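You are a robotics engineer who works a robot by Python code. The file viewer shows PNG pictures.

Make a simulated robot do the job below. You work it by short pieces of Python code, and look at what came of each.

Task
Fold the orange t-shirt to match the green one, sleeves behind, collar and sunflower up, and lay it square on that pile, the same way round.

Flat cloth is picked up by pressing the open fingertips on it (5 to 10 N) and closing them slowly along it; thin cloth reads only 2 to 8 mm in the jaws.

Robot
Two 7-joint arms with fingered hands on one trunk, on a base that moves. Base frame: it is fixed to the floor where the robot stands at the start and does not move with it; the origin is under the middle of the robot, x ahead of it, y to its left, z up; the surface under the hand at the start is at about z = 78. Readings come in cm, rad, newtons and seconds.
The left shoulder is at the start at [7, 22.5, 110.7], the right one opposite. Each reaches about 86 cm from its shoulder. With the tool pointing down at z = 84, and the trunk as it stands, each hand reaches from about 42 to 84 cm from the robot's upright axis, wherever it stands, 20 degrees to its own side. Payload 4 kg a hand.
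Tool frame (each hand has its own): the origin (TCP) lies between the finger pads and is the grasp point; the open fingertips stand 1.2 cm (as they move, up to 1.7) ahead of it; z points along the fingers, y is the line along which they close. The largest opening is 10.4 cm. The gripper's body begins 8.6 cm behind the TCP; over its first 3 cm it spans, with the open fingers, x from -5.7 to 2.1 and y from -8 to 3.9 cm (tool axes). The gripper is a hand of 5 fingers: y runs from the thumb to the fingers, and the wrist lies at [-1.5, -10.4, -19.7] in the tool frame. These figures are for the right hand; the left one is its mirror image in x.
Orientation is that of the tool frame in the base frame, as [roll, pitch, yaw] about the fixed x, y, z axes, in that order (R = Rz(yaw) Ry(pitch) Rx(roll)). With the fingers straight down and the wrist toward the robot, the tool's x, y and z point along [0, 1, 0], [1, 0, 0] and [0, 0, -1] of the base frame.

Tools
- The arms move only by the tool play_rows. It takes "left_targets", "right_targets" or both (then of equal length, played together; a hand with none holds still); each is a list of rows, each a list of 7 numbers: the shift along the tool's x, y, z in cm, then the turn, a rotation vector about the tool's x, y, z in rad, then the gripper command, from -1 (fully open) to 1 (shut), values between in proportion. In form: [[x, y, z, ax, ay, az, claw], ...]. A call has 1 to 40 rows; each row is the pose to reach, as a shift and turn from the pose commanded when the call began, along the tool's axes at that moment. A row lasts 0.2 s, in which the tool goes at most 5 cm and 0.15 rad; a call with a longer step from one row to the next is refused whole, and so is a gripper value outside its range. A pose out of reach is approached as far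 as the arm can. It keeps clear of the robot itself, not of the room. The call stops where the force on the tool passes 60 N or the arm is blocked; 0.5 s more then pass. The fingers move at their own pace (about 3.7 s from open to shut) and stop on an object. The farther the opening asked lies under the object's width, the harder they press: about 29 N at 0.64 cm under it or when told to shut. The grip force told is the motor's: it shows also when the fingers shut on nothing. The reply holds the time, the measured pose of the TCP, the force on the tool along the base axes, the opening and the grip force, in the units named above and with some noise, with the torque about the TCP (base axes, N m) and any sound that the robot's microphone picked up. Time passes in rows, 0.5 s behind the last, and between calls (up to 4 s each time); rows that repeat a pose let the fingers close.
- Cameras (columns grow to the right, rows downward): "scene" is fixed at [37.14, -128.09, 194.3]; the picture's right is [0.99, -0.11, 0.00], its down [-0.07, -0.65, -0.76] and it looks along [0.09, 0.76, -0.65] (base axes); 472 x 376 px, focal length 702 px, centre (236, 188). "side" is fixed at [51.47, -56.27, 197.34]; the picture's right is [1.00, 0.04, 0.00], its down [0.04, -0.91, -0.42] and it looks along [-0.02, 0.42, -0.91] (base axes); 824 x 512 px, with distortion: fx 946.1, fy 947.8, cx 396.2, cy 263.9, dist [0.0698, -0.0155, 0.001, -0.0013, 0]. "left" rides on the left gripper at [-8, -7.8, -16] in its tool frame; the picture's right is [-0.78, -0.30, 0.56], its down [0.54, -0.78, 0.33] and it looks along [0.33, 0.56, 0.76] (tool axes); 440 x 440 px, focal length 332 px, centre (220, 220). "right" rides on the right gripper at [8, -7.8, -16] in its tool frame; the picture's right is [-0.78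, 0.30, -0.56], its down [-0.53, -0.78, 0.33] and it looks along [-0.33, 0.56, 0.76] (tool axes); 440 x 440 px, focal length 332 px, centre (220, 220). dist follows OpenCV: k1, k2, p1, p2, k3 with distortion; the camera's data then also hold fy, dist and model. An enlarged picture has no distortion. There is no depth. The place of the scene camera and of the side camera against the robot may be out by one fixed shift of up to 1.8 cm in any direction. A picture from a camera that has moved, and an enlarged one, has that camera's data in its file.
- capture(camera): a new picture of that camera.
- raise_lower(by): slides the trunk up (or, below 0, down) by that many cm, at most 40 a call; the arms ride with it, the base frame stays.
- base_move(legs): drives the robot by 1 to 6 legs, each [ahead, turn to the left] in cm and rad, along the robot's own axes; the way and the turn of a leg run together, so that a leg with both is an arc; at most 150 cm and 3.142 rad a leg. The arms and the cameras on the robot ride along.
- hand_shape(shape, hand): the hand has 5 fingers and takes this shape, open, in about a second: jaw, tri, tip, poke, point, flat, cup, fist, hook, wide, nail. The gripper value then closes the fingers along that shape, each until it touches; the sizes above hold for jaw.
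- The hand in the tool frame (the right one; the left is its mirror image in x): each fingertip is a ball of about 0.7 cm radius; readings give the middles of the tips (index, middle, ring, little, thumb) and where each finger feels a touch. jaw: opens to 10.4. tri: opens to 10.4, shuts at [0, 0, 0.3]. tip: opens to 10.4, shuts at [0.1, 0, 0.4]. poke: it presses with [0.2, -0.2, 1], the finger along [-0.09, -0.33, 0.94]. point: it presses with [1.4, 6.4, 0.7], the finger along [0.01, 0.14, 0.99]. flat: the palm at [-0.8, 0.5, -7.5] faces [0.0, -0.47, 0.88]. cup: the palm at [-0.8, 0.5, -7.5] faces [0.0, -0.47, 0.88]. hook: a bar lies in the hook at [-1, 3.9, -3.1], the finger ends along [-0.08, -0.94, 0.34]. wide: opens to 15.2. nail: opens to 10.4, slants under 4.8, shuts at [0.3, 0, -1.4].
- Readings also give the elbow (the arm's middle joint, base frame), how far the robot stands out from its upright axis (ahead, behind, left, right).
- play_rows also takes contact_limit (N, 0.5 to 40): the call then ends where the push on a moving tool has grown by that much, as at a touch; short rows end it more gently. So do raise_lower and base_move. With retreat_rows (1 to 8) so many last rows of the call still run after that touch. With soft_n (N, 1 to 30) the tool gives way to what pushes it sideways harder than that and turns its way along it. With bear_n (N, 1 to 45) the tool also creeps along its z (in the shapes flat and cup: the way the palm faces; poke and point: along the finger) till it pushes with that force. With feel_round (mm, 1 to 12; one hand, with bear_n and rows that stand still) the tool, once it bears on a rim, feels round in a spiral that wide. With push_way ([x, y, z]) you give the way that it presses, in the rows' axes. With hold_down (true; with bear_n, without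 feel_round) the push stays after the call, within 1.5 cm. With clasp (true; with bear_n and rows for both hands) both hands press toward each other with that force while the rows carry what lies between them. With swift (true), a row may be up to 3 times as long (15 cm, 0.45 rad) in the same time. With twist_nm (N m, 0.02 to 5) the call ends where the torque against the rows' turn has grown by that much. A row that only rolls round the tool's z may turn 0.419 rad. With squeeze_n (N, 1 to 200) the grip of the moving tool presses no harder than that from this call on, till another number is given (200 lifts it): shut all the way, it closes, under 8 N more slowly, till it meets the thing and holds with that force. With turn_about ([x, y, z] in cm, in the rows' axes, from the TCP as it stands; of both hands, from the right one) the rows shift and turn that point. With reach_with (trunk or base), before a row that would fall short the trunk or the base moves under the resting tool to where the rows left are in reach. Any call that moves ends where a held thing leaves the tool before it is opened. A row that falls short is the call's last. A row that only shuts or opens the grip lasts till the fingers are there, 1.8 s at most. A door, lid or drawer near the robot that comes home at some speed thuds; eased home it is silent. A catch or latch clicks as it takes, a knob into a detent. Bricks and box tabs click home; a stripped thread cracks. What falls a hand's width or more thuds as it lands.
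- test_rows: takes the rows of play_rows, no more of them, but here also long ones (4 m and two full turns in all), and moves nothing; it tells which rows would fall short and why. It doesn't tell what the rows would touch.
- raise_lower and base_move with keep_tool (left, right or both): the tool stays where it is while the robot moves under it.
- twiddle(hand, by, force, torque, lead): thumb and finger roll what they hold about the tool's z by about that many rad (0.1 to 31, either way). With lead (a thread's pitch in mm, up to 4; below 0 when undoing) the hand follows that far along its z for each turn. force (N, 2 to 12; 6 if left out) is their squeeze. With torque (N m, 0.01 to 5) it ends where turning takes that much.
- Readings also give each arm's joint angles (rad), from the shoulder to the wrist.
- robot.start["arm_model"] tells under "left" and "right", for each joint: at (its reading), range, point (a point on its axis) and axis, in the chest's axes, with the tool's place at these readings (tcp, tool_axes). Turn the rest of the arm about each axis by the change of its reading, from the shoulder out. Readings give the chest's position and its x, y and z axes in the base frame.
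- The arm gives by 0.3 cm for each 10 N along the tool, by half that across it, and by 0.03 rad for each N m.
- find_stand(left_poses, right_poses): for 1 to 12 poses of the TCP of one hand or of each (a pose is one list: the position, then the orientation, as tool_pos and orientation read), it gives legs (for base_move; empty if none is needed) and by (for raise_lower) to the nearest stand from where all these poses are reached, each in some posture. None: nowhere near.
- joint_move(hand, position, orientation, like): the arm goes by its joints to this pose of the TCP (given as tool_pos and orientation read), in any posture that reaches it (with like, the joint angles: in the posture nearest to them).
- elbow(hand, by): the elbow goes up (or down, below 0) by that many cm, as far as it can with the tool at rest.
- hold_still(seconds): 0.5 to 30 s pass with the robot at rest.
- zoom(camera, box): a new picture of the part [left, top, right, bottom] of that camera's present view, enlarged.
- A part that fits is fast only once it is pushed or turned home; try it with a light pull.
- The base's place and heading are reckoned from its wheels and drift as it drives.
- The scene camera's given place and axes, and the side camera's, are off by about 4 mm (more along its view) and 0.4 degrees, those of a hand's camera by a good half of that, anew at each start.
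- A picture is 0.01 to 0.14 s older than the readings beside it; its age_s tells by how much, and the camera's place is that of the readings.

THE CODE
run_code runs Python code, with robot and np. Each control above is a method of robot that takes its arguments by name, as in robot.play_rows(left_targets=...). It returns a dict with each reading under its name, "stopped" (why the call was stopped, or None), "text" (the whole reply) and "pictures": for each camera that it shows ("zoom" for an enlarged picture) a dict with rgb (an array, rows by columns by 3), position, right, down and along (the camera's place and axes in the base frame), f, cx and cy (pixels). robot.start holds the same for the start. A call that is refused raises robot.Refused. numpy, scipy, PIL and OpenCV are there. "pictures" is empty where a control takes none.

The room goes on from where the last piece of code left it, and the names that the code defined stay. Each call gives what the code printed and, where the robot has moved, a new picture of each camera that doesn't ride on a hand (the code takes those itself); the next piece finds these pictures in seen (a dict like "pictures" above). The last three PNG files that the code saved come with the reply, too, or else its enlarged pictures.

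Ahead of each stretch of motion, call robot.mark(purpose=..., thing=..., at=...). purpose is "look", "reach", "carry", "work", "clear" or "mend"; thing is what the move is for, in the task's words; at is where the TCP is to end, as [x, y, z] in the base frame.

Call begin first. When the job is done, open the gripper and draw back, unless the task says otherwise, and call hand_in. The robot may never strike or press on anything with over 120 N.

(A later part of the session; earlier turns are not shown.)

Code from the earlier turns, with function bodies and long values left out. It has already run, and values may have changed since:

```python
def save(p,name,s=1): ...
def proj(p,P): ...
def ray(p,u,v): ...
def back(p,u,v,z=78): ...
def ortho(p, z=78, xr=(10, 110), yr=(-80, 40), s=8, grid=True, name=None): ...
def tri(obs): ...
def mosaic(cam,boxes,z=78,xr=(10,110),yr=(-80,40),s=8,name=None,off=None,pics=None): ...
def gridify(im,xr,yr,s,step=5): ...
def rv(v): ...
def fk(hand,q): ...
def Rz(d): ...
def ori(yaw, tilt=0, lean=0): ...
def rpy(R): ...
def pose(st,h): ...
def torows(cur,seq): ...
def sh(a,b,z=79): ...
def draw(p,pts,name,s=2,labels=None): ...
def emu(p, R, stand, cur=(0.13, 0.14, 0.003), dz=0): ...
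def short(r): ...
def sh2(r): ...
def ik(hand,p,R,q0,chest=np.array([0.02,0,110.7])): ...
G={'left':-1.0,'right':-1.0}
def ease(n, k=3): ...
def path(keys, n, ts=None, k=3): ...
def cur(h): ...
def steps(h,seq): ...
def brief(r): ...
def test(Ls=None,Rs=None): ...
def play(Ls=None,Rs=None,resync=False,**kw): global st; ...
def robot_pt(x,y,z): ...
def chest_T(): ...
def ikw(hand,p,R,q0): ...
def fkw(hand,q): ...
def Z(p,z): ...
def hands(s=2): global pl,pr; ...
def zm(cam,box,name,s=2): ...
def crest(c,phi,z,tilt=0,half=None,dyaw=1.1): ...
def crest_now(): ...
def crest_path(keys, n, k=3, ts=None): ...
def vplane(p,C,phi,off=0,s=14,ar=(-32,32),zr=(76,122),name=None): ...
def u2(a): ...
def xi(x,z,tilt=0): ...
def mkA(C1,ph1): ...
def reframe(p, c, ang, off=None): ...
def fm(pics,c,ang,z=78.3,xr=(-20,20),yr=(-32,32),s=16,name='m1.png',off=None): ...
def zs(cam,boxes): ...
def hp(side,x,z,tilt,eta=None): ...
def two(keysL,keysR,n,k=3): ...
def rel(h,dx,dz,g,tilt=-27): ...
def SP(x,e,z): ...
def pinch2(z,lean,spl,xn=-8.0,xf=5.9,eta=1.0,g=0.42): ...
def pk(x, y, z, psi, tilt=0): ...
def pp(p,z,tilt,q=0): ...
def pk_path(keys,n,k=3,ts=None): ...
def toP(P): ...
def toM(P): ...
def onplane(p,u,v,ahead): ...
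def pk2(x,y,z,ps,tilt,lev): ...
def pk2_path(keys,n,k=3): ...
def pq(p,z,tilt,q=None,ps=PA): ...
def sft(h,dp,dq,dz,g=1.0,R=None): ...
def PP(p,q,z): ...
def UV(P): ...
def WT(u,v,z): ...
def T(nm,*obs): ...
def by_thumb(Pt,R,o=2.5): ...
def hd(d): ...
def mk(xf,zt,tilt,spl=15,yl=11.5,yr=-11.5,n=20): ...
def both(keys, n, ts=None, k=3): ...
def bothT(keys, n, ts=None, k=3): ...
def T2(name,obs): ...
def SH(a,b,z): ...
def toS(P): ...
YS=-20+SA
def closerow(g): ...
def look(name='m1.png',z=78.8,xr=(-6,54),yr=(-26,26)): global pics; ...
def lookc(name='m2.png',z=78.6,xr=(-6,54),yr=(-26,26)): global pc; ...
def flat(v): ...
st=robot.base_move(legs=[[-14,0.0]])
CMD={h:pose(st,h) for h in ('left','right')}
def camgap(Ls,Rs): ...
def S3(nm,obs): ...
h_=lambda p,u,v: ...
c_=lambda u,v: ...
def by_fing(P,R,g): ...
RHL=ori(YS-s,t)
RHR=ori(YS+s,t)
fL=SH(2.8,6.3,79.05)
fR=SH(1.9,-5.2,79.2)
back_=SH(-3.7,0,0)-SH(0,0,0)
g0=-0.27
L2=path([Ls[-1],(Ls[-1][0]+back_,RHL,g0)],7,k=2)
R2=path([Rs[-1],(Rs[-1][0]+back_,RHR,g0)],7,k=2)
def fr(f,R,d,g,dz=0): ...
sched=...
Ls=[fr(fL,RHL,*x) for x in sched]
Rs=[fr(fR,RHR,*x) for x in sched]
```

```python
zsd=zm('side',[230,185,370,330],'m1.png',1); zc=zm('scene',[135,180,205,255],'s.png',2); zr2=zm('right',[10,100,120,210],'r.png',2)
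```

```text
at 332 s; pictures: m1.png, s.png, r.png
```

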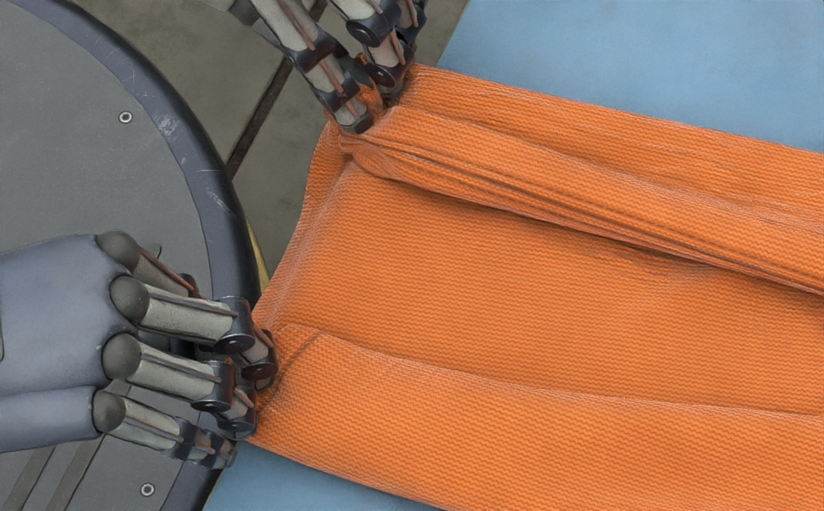

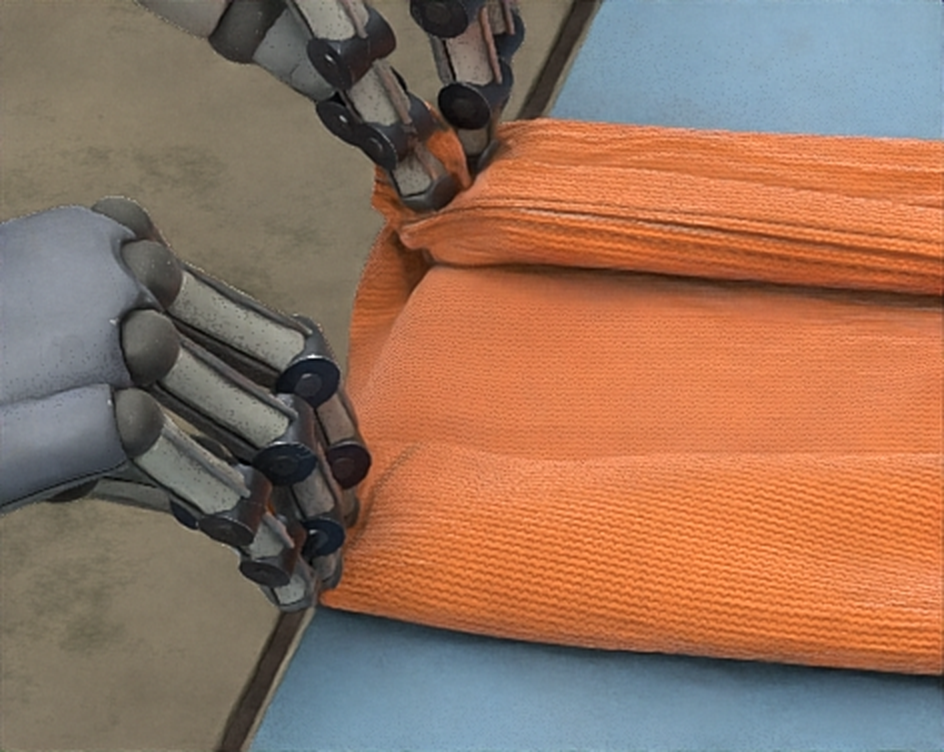

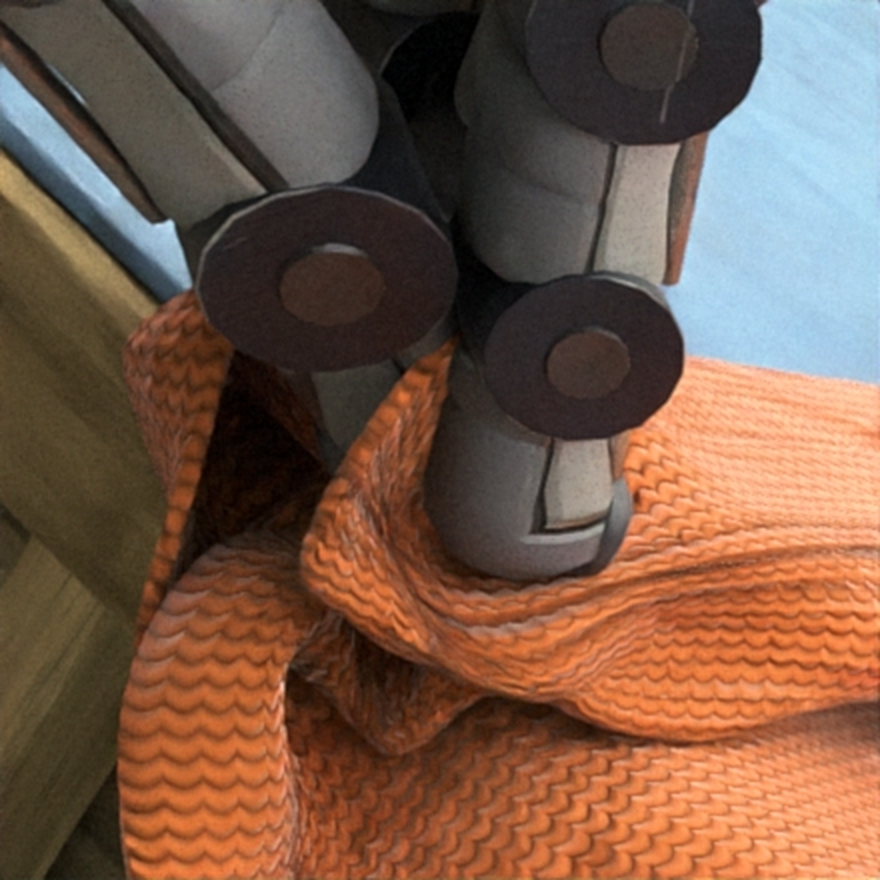

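```python
pl0,Rl0=CMD['left']; pr0,Rr0=CMD['right']; AV=SH(1,0,0)-SH(0,0,0); BV=SH(0,1,0)-SH(0,0,0)
robot.mark(purpose='mend',thing='hem of the orange t-shirt',at=[float(x) for x in pl0+AV*3.4+[0,0,1.0]])
Ls=path([(pl0,Rl0,1),(pl0+AV*1.2+[0,0,1.6],Rl0,1),(pl0+AV*3.4+[0,0,1.2],Rl0,1)],6,k=1)
Rs=path([(pr0,Rr0,1),(pr0+AV*0.8+[0,0,0.8],Rr0,1),(pr0+AV*2.2+[0,0,0.7],Rr0,1)],6,k=1)
if test(Ls,Rs):
    play(Ls,Rs)
    zl=zm('left',[150,70,420,340],'l.png',2); zr=zm('right',[20,70,290,340],'r.png',2); look(xr=(-8,52))
```

```text
L steps (np.float64(0.95), 0.0)
R steps (np.float64(0.55), 0.0)
ok
{'stopped': None, 'time_s': 334.1, 'left_tool_pos': [36.3, 4.17, 80.77], 'left_force': [0.3, -1.1, -1.0], 'left_opening': 0.0, 'left_gripper_force': 29.0, 'right_tool_pos': [31.52, -7.17, 80.43], 'right_force': [-0.5, -0.3, 0.5], 'right_opening': 0.0, 'right_gripper_force': 28.8}
wall 23.8
at 336 s; pictures: scene, side, l.png, r.png, m1.png
```

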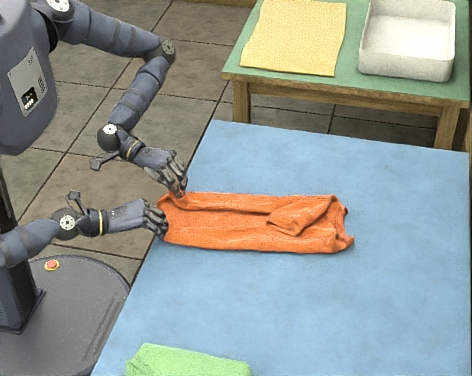

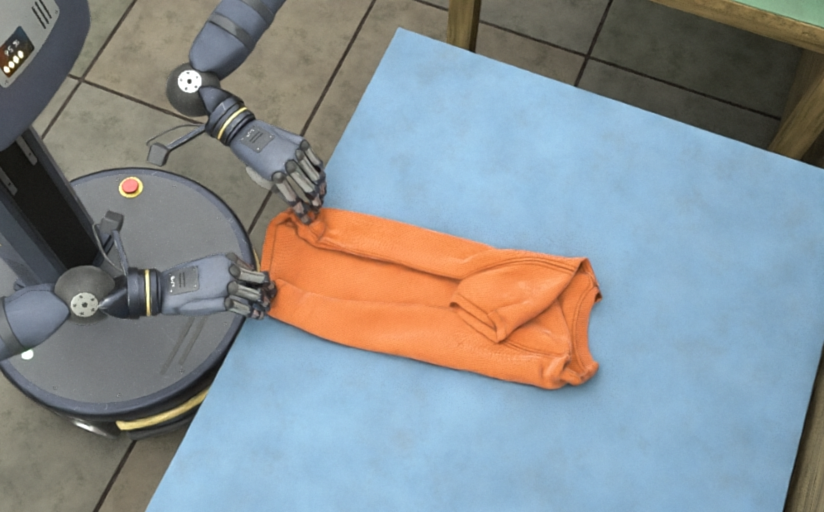

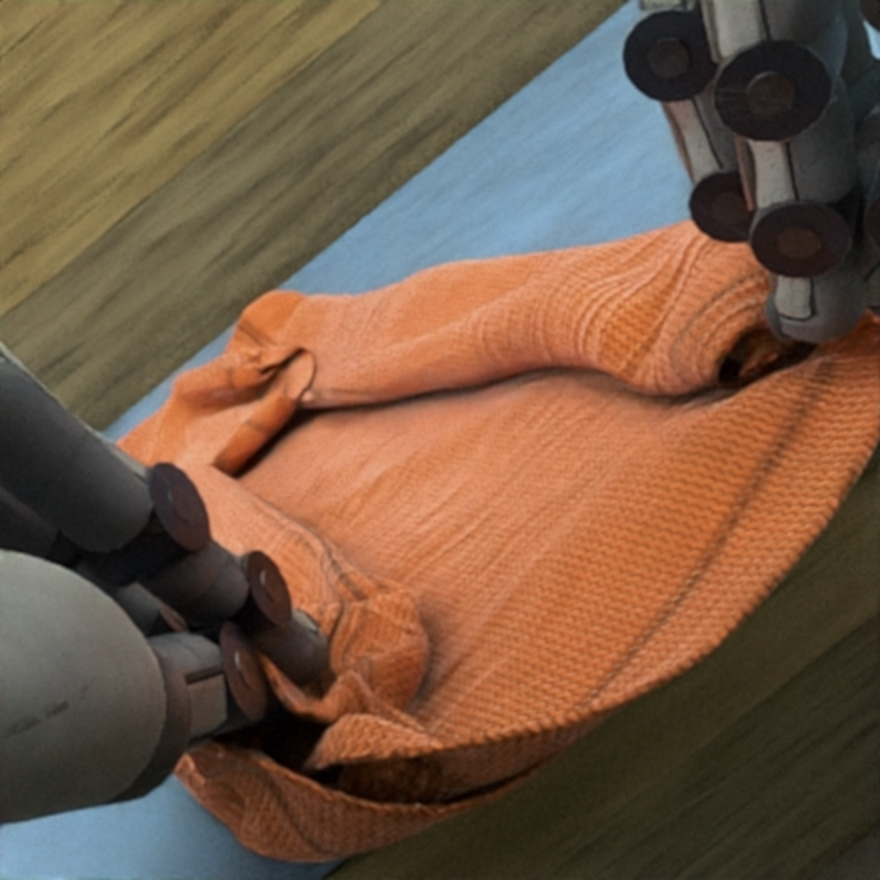

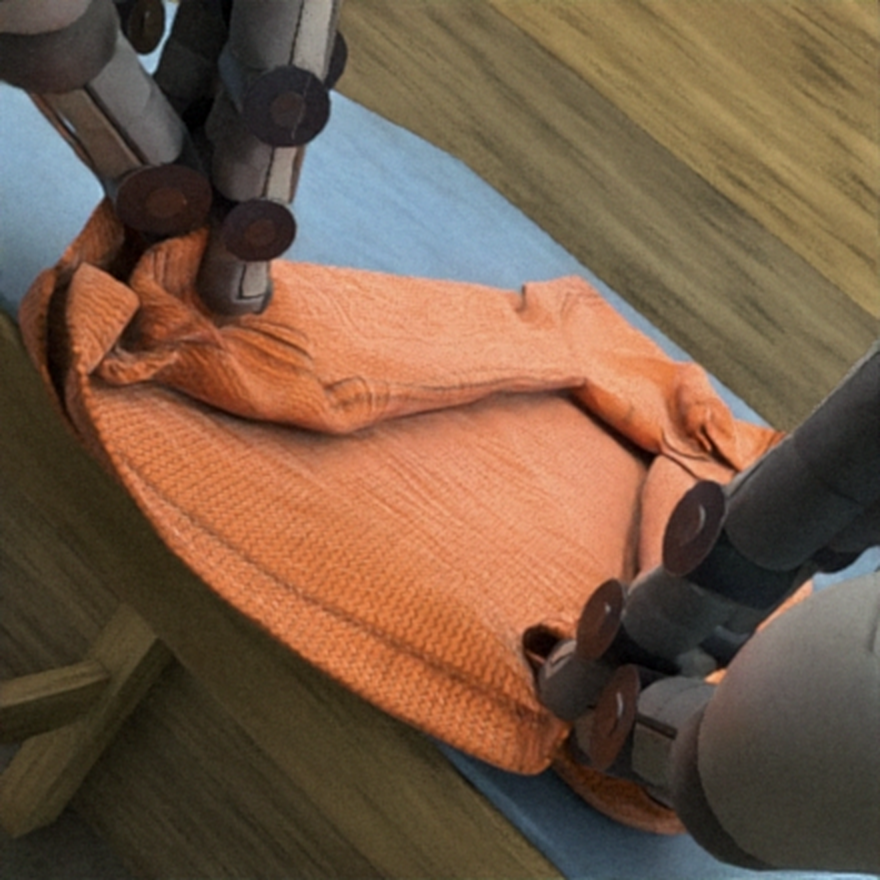

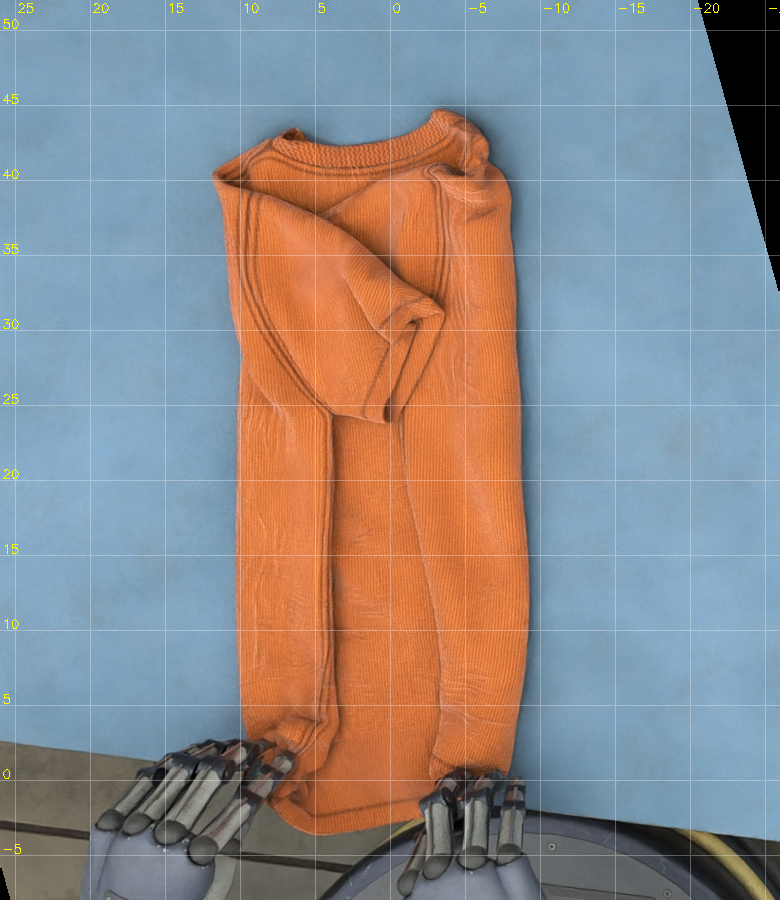

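```python
pl0,Rl0=CMD['left']; pr0,Rr0=CMD['right']
robot.mark(purpose='mend',thing='hem of the orange t-shirt',at=[float(x) for x in pl0-Rl0[:,2]*6])
ts=[0,.35,.6,1]
Ls=path([(pl0,Rl0,1),(pl0+[0,0,.3],Rl0,0.65),(pl0-Rl0[:,2]*1.8+[0,0,.3],Rl0,0.55),(pl0-Rl0[:,2]*6.5-AV*1,ori(YS-24,30),0.2)],12,ts=ts,k=1)
Rs=path([(pr0,Rr0,1),(pr0+[0,0,.3],Rr0,0.65),(pr0-Rr0[:,2]*1.8+[0,0,.3],Rr0,0.55),(pr0-Rr0[:,2]*6.5-AV*1,ori(YS+24,30),0.2)],12,ts=ts,k=1)
if test(Ls,Rs):
    play(Ls,Rs)
    zl=zm('left',[180,110,420,350],'l.png',2); zr=zm('right',[20,110,260,350],'r.png',2); look(xr=(-8,52))
```

```text
L steps (np.float64(1.36), 0.04)
R steps (np.float64(1.36), 0.04)
ok
{'stopped': None, 'time_s': 340.5, 'left_tool_pos': [32.01, 6.93, 85.81], 'left_force': [2.2, -0.7, -1.3], 'left_opening': 4.14, 'left_gripper_force': 0.0, 'right_tool_pos': [26.41, -7.67, 85.42], 'right_force': [0.8, -1.0, 0.4], 'right_opening': 4.1, 'right_gripper_force': 0.1}
wall 62.3
at 341 s; pictures: scene, side, l.png, r.png, m1.png
```

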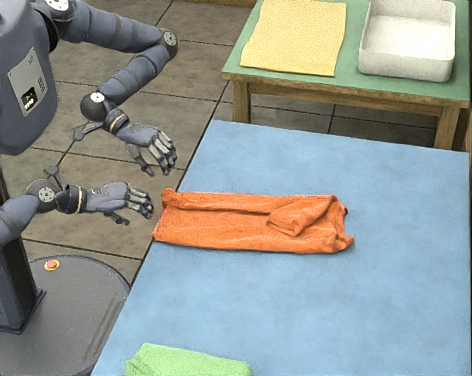

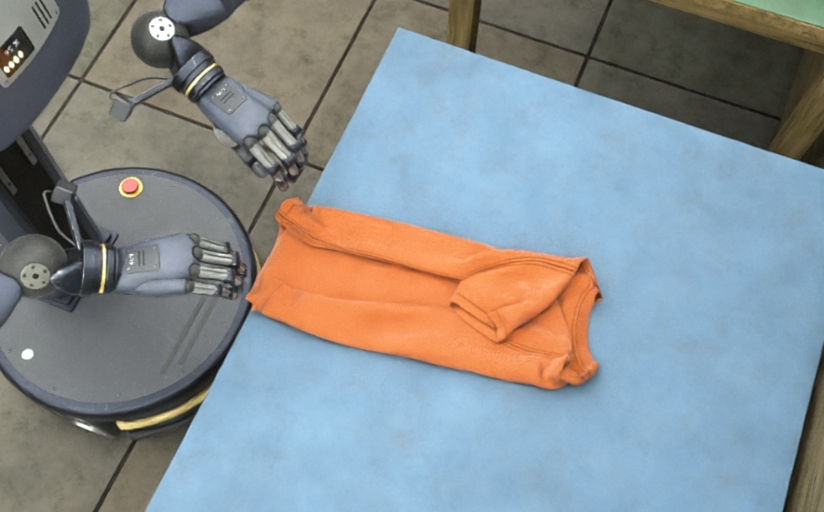

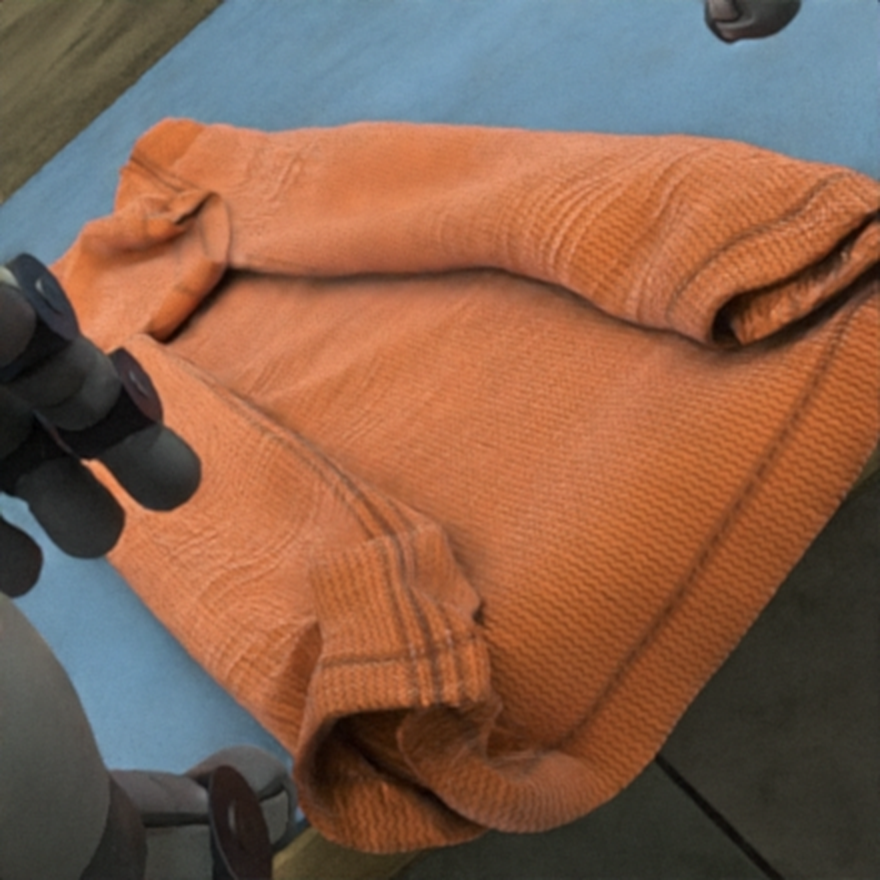

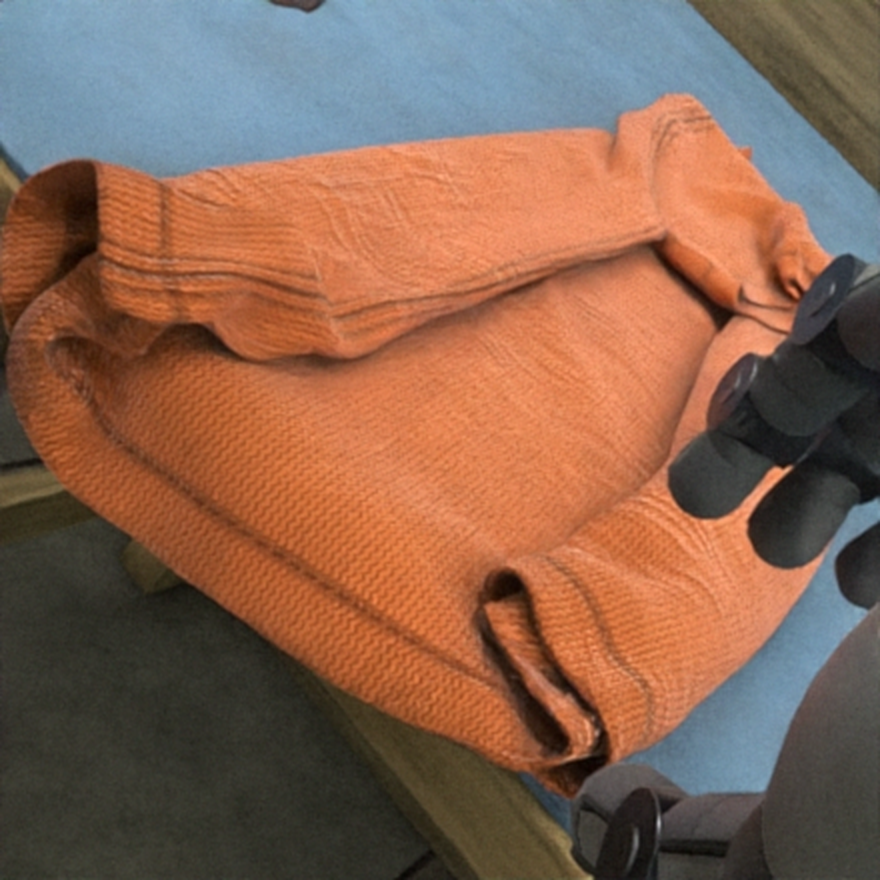

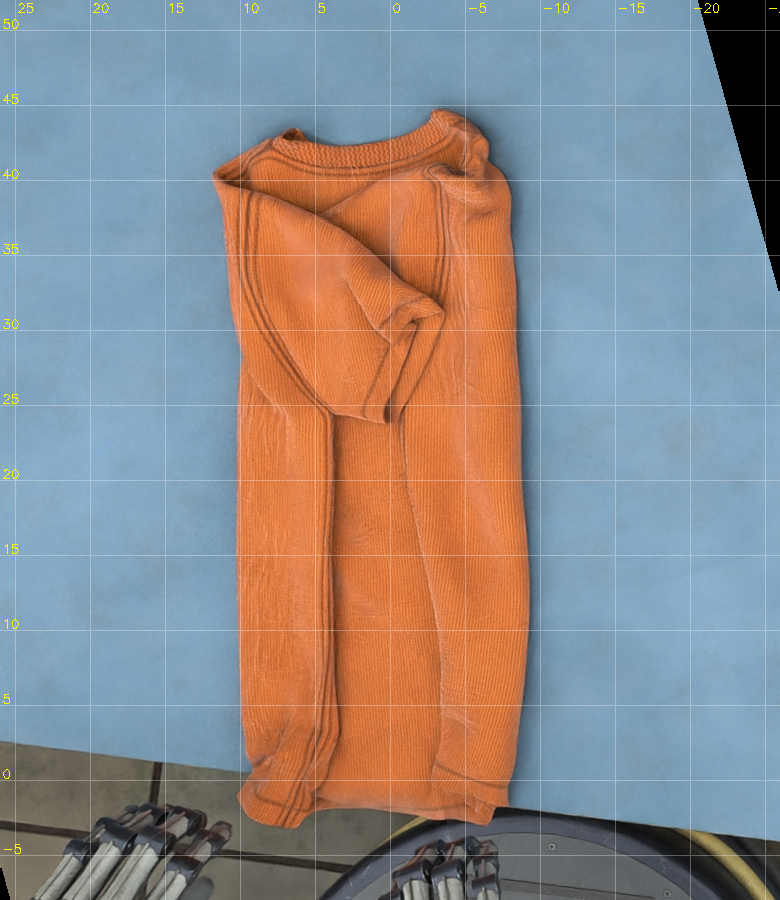

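```python
zl=zm('left',[200,255,340,395],'l.png',2); zr=zm('right',[0,130,110,240],'r.png',2); zsd=zm('side',[225,180,365,325],'m1.png',1)
```

```text
at 341 s; pictures: l.png, r.png, m1.png
```

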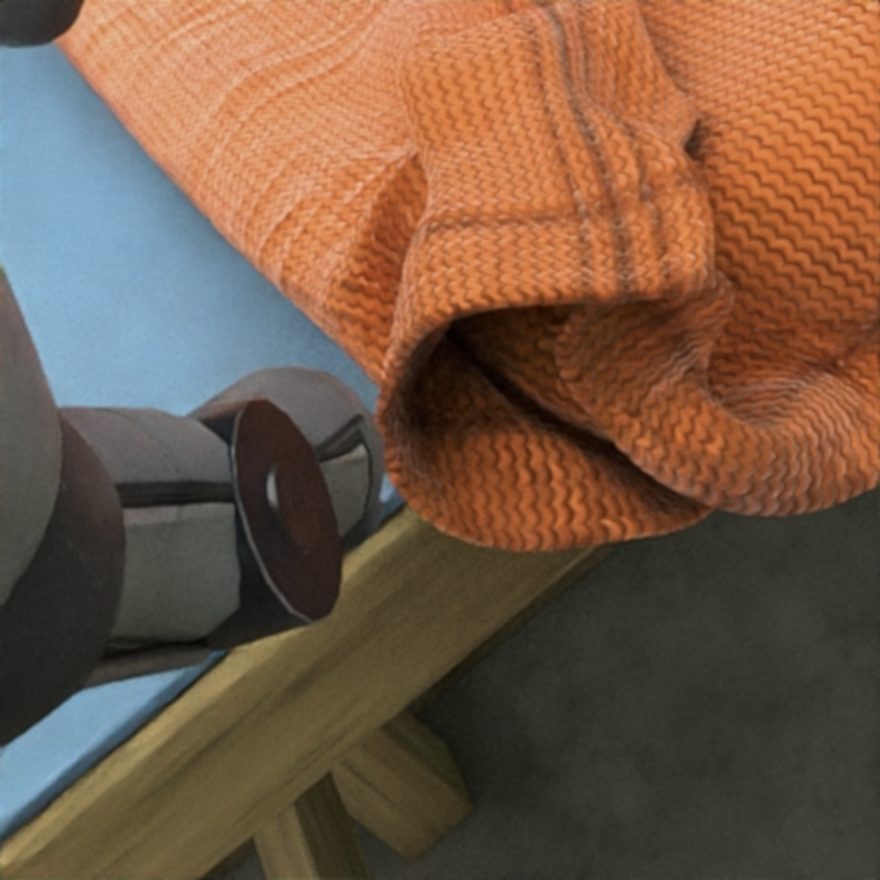

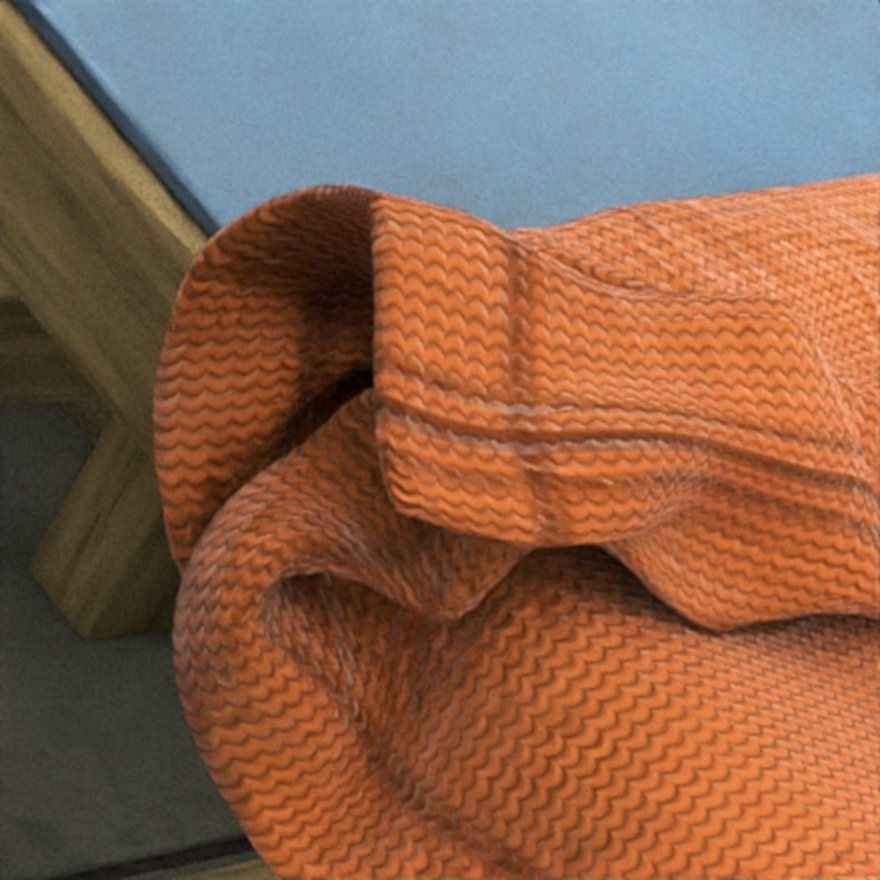

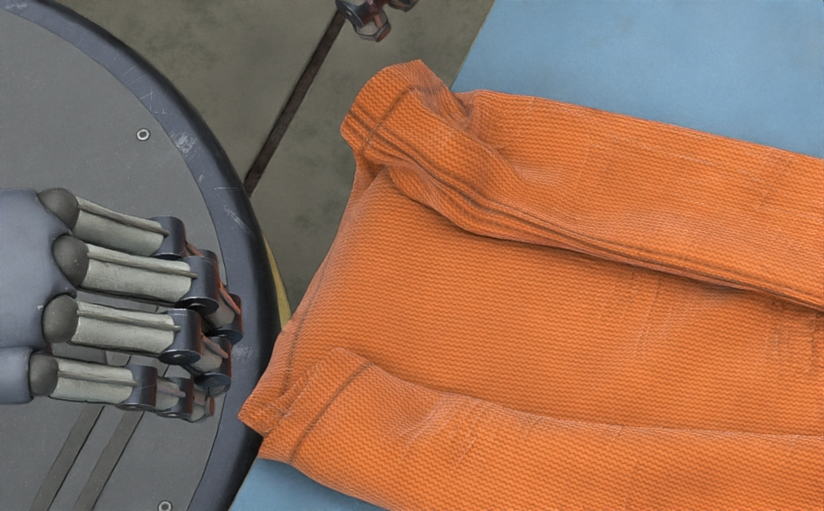

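```python
zl2=zm('left',[340,120,440,220],'l2.png',2); zr2=zm('right',[120,245,230,355],'r2.png',2); zc=zm('scene',[140,180,210,255],'s.png',2)
```

```text
at 341 s; pictures: l2.png, r2.png, s.png
```

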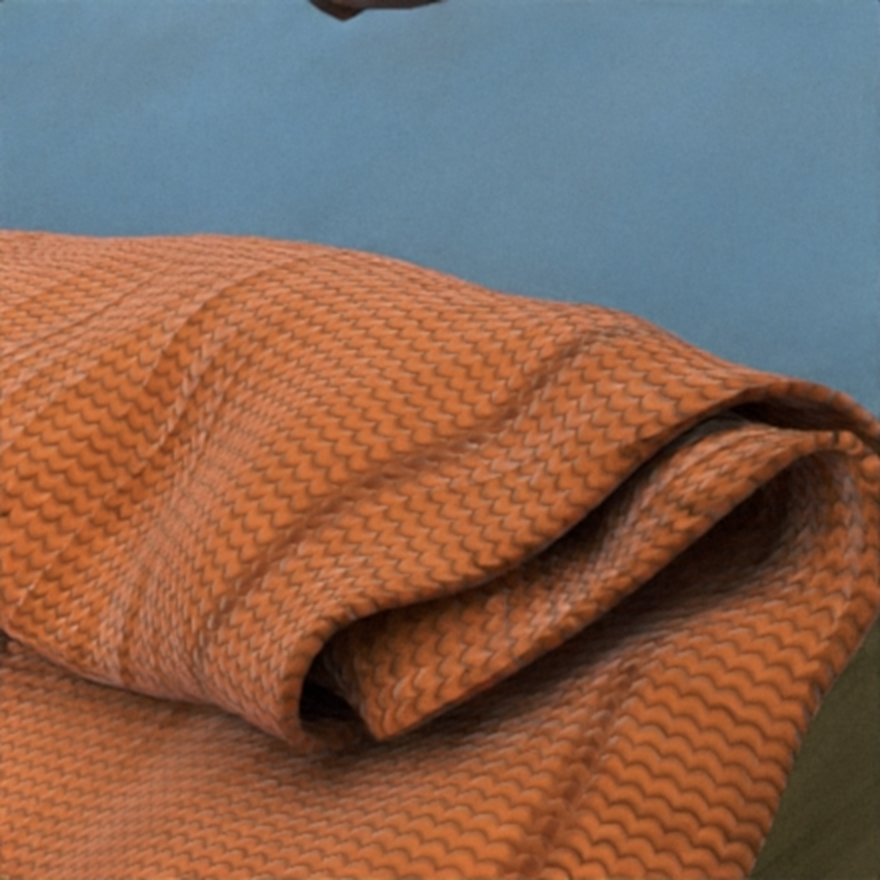

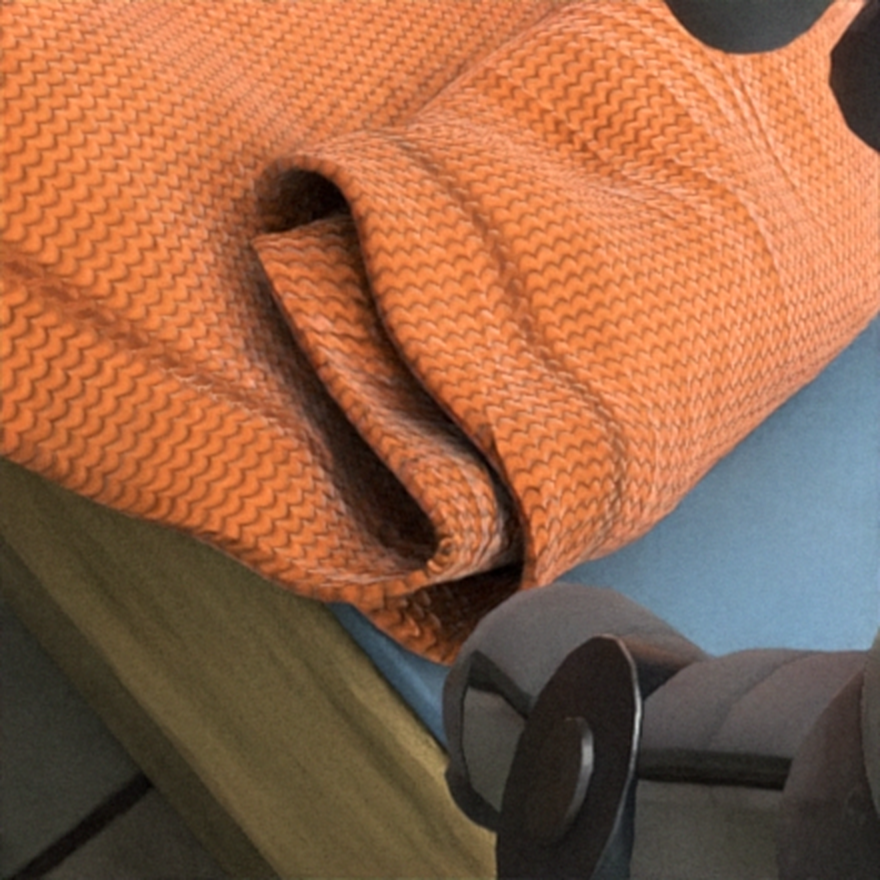

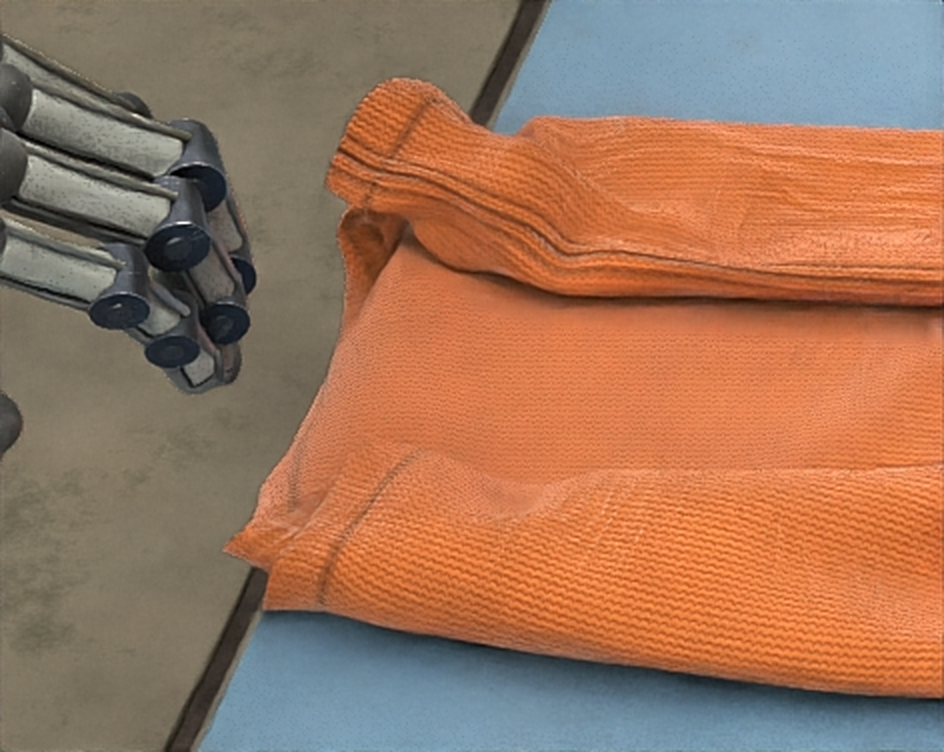

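```python
def curve(pa,A,pb,B,sa=2,sb=2):
    B=np.array(B,float); t=np.linspace(0,len(B)-1,300); Bi=np.c_[np.interp(t,range(len(B)),B[:,0]),np.interp(t,range(len(B)),B[:,1])]
    for u,v in A:
        rs=[tri([(pa,u/sa,v/sa),(pb,x/sb,y/sb)]) for x,y in Bi]
        k=int(np.argmin([r[1][0] for r in rs])); X=rs[k][0]; print((u,v),toS(X),X[2],rs[k][1][0])
print('left front ply'); curve(zl,[(385,400),(400,490),(450,538),(520,550),(600,545),(700,518)],zr,[(375,195),(330,186),(260,207),(195,265),(160,370),(160,470),(180,565)])
print('left back ply'); curve(zl,[(715,510),(780,517),(840,505),(878,485)],zr,[(220,510),(182,575),(175,660),(205,760),(250,845),(272,878)])
S3('L seam',[h_(zl,630,297),h_(zr,378,415)])
print('right back ply'); curve(zl2,[(878,600),(830,680),(790,780),(752,875)],zr2,[(440,570),(380,605),(300,595),(210,545),(100,510),(0,460)])
S3('R nose',[h_(zl2,300,735),h_(zr2,258,200)]); S3('R inner nose',[h_(zl2,378,740),h_(zr2,254,238)]); S3('R top',[h_(zl2,640,445),h_(zr2,492,430)])
print([toS(back(zr2,u/2,v/2,78.15)).tolist() for u,v in ((360,610),(400,645),(450,662))])
print('edge',[toS(back(zr2,u/2,v/2,77.8)).tolist() for u,v in ((330,607),(445,750))],[toS(back(zl,u/2,v/2,77.8)).tolist() for u,v in ((405,505),(0,842))],[toS(back(zr,u/2,v/2,77.8)).tolist() for u,v in ((208,238),(25,0))])
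```

```text
left front ply
(385, 400) [-1.2  8.7] 80.46 0.0
(400, 490) [-1.5  9.2] 79.71 0.0
(450, 538) [-1.9  9.2] 79.12 0.0
(520, 550) [-2.4  8.7] 78.76 0.0
(600, 545) [-3.1  8. ] 78.67 0.0
(700, 518) [-3.9  7. ] 78.86 0.0
left back ply
(715, 510) [-3.2  6.9] 77.99 0.0
(780, 517) [-3.7  6.4] 77.88 0.0
(840, 505) [-4.2  5.9] 77.95 0.0
(878, 485) [-4.8  5.5] 78.35 0.0
L seam [-3.1  6. ] z 80.52 [0.18 0.18]
right back ply
(878, 600) [-2. -7.] 78.19 0.0
(830, 680) [-1.5 -6.8] 77.39 0.0
(790, 780) [-1.5 -6. ] 76.98 0.0
(752, 875) [-1.7 -5.1] 76.72 0.0
R nose [ 0.1 -3.5] z 79.26 [0.28 0.28]
R inner nose [-0.4 -3.7] z 79.17 [0.19 0.19]
R top [-1.  -6.7] z 79.93 [0.16 0.16]
[[-2.2, -7.0], [-2.2, -7.4], [-1.8, -7.9]]
edge [[-2.1, -6.7], [-2.3, -8.4]] [[0.5, 9.5], [1.3, 16.2]] [[0.1, 10.7], [0.8, 14.4]]
at 341 s; pictures: none, as the robot has not moved
```

```python
def by_th(P,R,g):
    o=10.37*(1-g)/4+0.75
    return np.array(P)-R@np.array([0,-o,0.28])
RHL=ori(YS-24,64); RHR=ori(YS+24,45); gl=-0.1; gr=-0.27
fR=SH(2.0,-5.7,79.1)
Ls=path([(*CMD['left'],0.2),(by_th(SH(-6.3,9.3,79.5),ori(YS-24,52),0),ori(YS-24,52),0),(by_th(SH(-5.3,9.0,75.5),RHL,gl),RHL,gl),(by_th(SH(-1.0,7.6,75.5),RHL,gl),RHL,gl)],15,ts=[0,.36,.68,1],k=2)
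Rs=path([(*CMD['right'],0.2),(by_fing(fR+[0,0,5.5]-AV*1.5,RHR,gr),RHR,gr),(by_fing(fR,RHR,gr),RHR,gr)],15,ts=[0,.55,1],k=2)
print(camgap(Ls,Rs))
print([ (toS(p+R@[0,-(10.37*(1-g)/4+.75),.3]).tolist(),round(float((p+R@[0,-(10.37*(1-g)/4+.75),.3])[2]),1)) for p,R,g in Rs[6:]])
robot.mark(purpose='mend',thing='hem of the orange t-shirt',at=[float(x) for x in Ls[-1][0]])
if test(Ls,Rs):
    play(Ls,Rs)
    for h in ('left','right'):
        p,R=pose(st,h); print(h,[ (toS(p+R@np.array(t)).tolist(),round(float((p+R@np.array(t))[2]),2)) for t in st[h+'_fingertips']])
    hands()
```

```text
13.443574322722453
[([-5.1, -8.0], 80.0), ([-4.8, -8.0], 79.1), ([-4.5, -8.0], 78.4), ([-4.2, -8.0], 77.6), ([-3.9, -8.0], 76.7), ([-3.7, -8.0], 75.7), ([-3.4, -8.0], 74.6), ([-3.3, -8.0], 73.9), ([-3.2, -8.0], 73.5)]
L steps (np.float64(1.34), 0.082)
R steps (np.float64(1.1), 0.037)
ok
{'stopped': None, 'time_s': 344.1, 'left_tool_pos': [35.04, 4.92, 78.96], 'left_force': [1.2, 0.2, -0.8], 'left_opening': 5.62, 'left_gripper_force': 0.1, 'right_tool_pos': [30.92, -8.5, 76.75], 'right_force': [-1.3, -0.7, 2.9], 'right_opening': 6.61, 'right_gripper_force': 0.0}
wall 21.8
left [([1.6, 5.8], 81.96), ([2.3, 7.3], 81.89), ([2.7, 8.9], 82.14), ([2.4, 10.7], 82.88), ([-1.2, 7.6], 75.53)]
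right [([1.7, -5.2], 79.32), ([2.4, -6.7], 79.38), ([2.9, -8.2], 79.6), ([2.7, -10.0], 80.72), ([-3.3, -8.1], 73.57)]
at 344 s; pictures: scene, side, l.png, r.png
```

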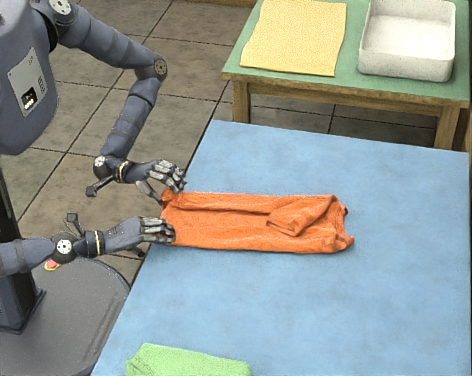

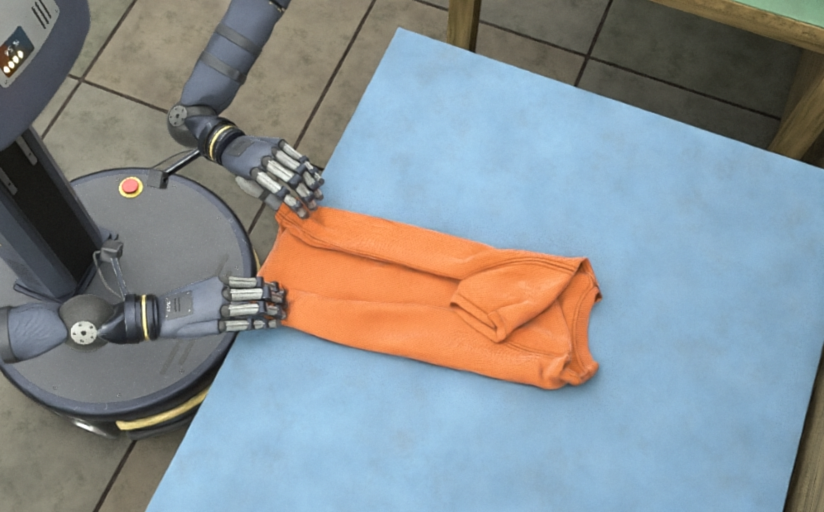

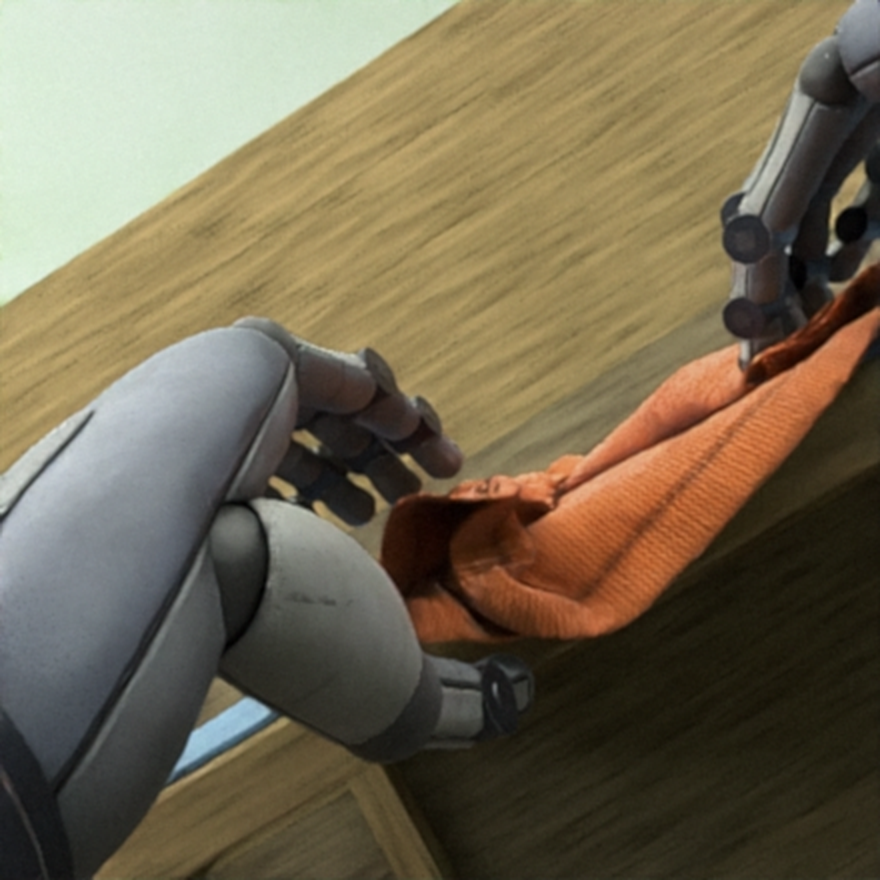

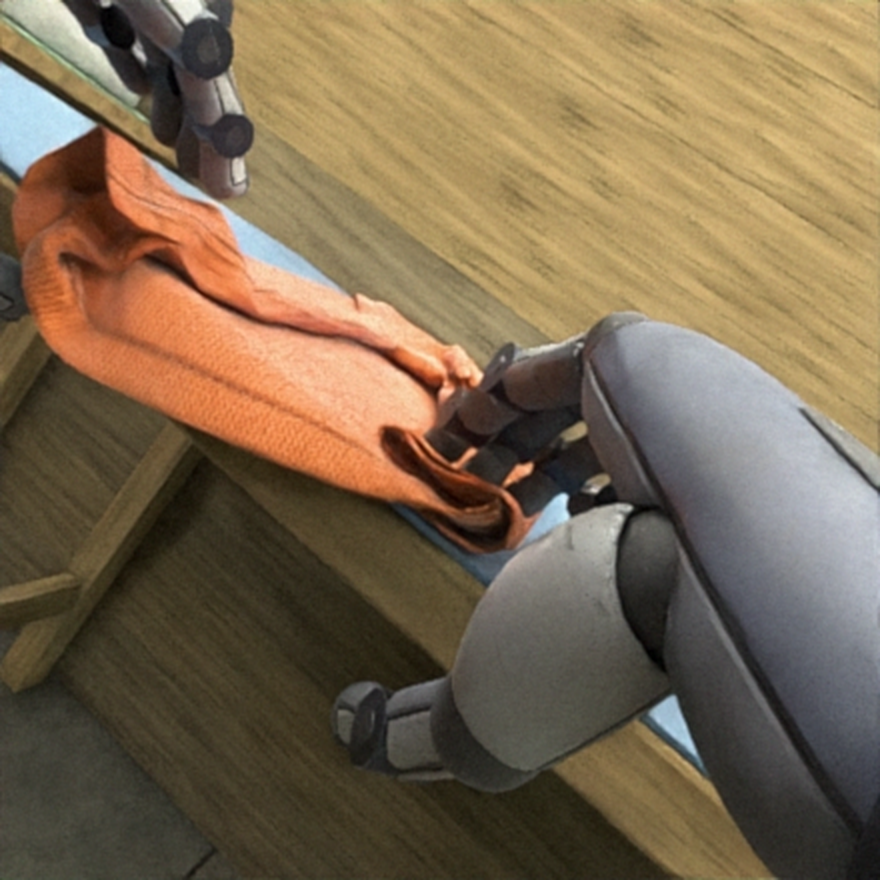

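```python
print({h:(toS(CMD[h][0]),G[h]) for h in CMD})
print(st.keys())
print(st['text'][:3000])
```

```text
{'left': (array([0.2, 7.1]), -0.1), 'right': (array([-0.8, -7. ]), -0.27)}
dict_keys(['stopped', 'text', 'time_s', 'left_tool_pos', 'left_orientation', 'left_force', 'left_torque', 'left_opening', 'left_gripper_force', 'left_shape', 'left_fingertips', 'left_joint angles', 'left_elbow', 'right_tool_pos', 'right_orientation', 'right_force', 'right_torque', 'right_opening', 'right_gripper_force', 'right_shape', 'right_fingertips', 'right_joint angles', 'right_elbow', "left joints allow a turn about the tool's z of", "right joints allow a turn about the tool's z of", 'trunk travel left (down, up)', 'robot x, y, heading', 'stands out', 'chest position', 'chest axes', 'pictures'])
time_s: 344.1
left_tool_pos: [35.04, 4.92, 78.96]
left_orientation: [2.028, 0.002, 0.925]
left_force: [1.2, 0.2, -0.8]
left_torque: [-0.16, 0.02, -0.04]
left_opening: 5.62
left_gripper_force: 0.1
left_shape: jaw
left_fingertips: [[-0.55, 3.51, 0.33], [1.11, 3.48, 0.43], [2.76, 3.57, 0.04], [4.26, 3.81, -1.16], [0.0, -3.7, 0.26]]
left_joint angles: [0.75, 0.559, -2.039, 1.881, -1.278, -1.573, 2.028]
left_elbow: [31.7, 43.1, 93.3]
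right_tool_pos: [30.92, -8.5, 76.75]
right_orientation: [2.351, 0.004, 1.766]
right_force: [-1.3, -0.7, 2.9]
right_torque: [0.05, -0.03, 0.2]
right_opening: 6.61
right_gripper_force: 0.0
right_shape: jaw
right_fingertips: [[0.55, 3.98, 0.37], [-1.12, 4.08, 0.39], [-2.69, 4.08, 0.09], [-4.28, 4.27, -1.31], [-0.02, -4.1, 0.38]]
right_joint angles: [-0.319, 0.565, -0.438, 2.042, -0.469, -0.077, 0.806]
right_elbow: [-19.7, -21.1, 87.6]
left joints allow a turn about the tool's z of: [4.712, -2.618]
right joints allow a turn about the tool's z of: [0.873, -4.712]
trunk travel left (down, up): [-64.6, 29.4]
robot x, y, heading: [-6.14, 16.14, -0.352]
stands out: [48.0, 27.0, 46.0, 47.0]
chest position: [-6.03, 15.95, 115.07]
chest axes: [[0.9393, -0.343, 0.0002], [0.343, 0.9393, 0.0], [-0.0002, 0.0001, 1.0]]
at 344 s; pictures: none, as the robot has not moved
```

```python
hands(2)
look('m1.png')
```

```text
at 350 s; pictures: l.png, r.png, m1.png
```

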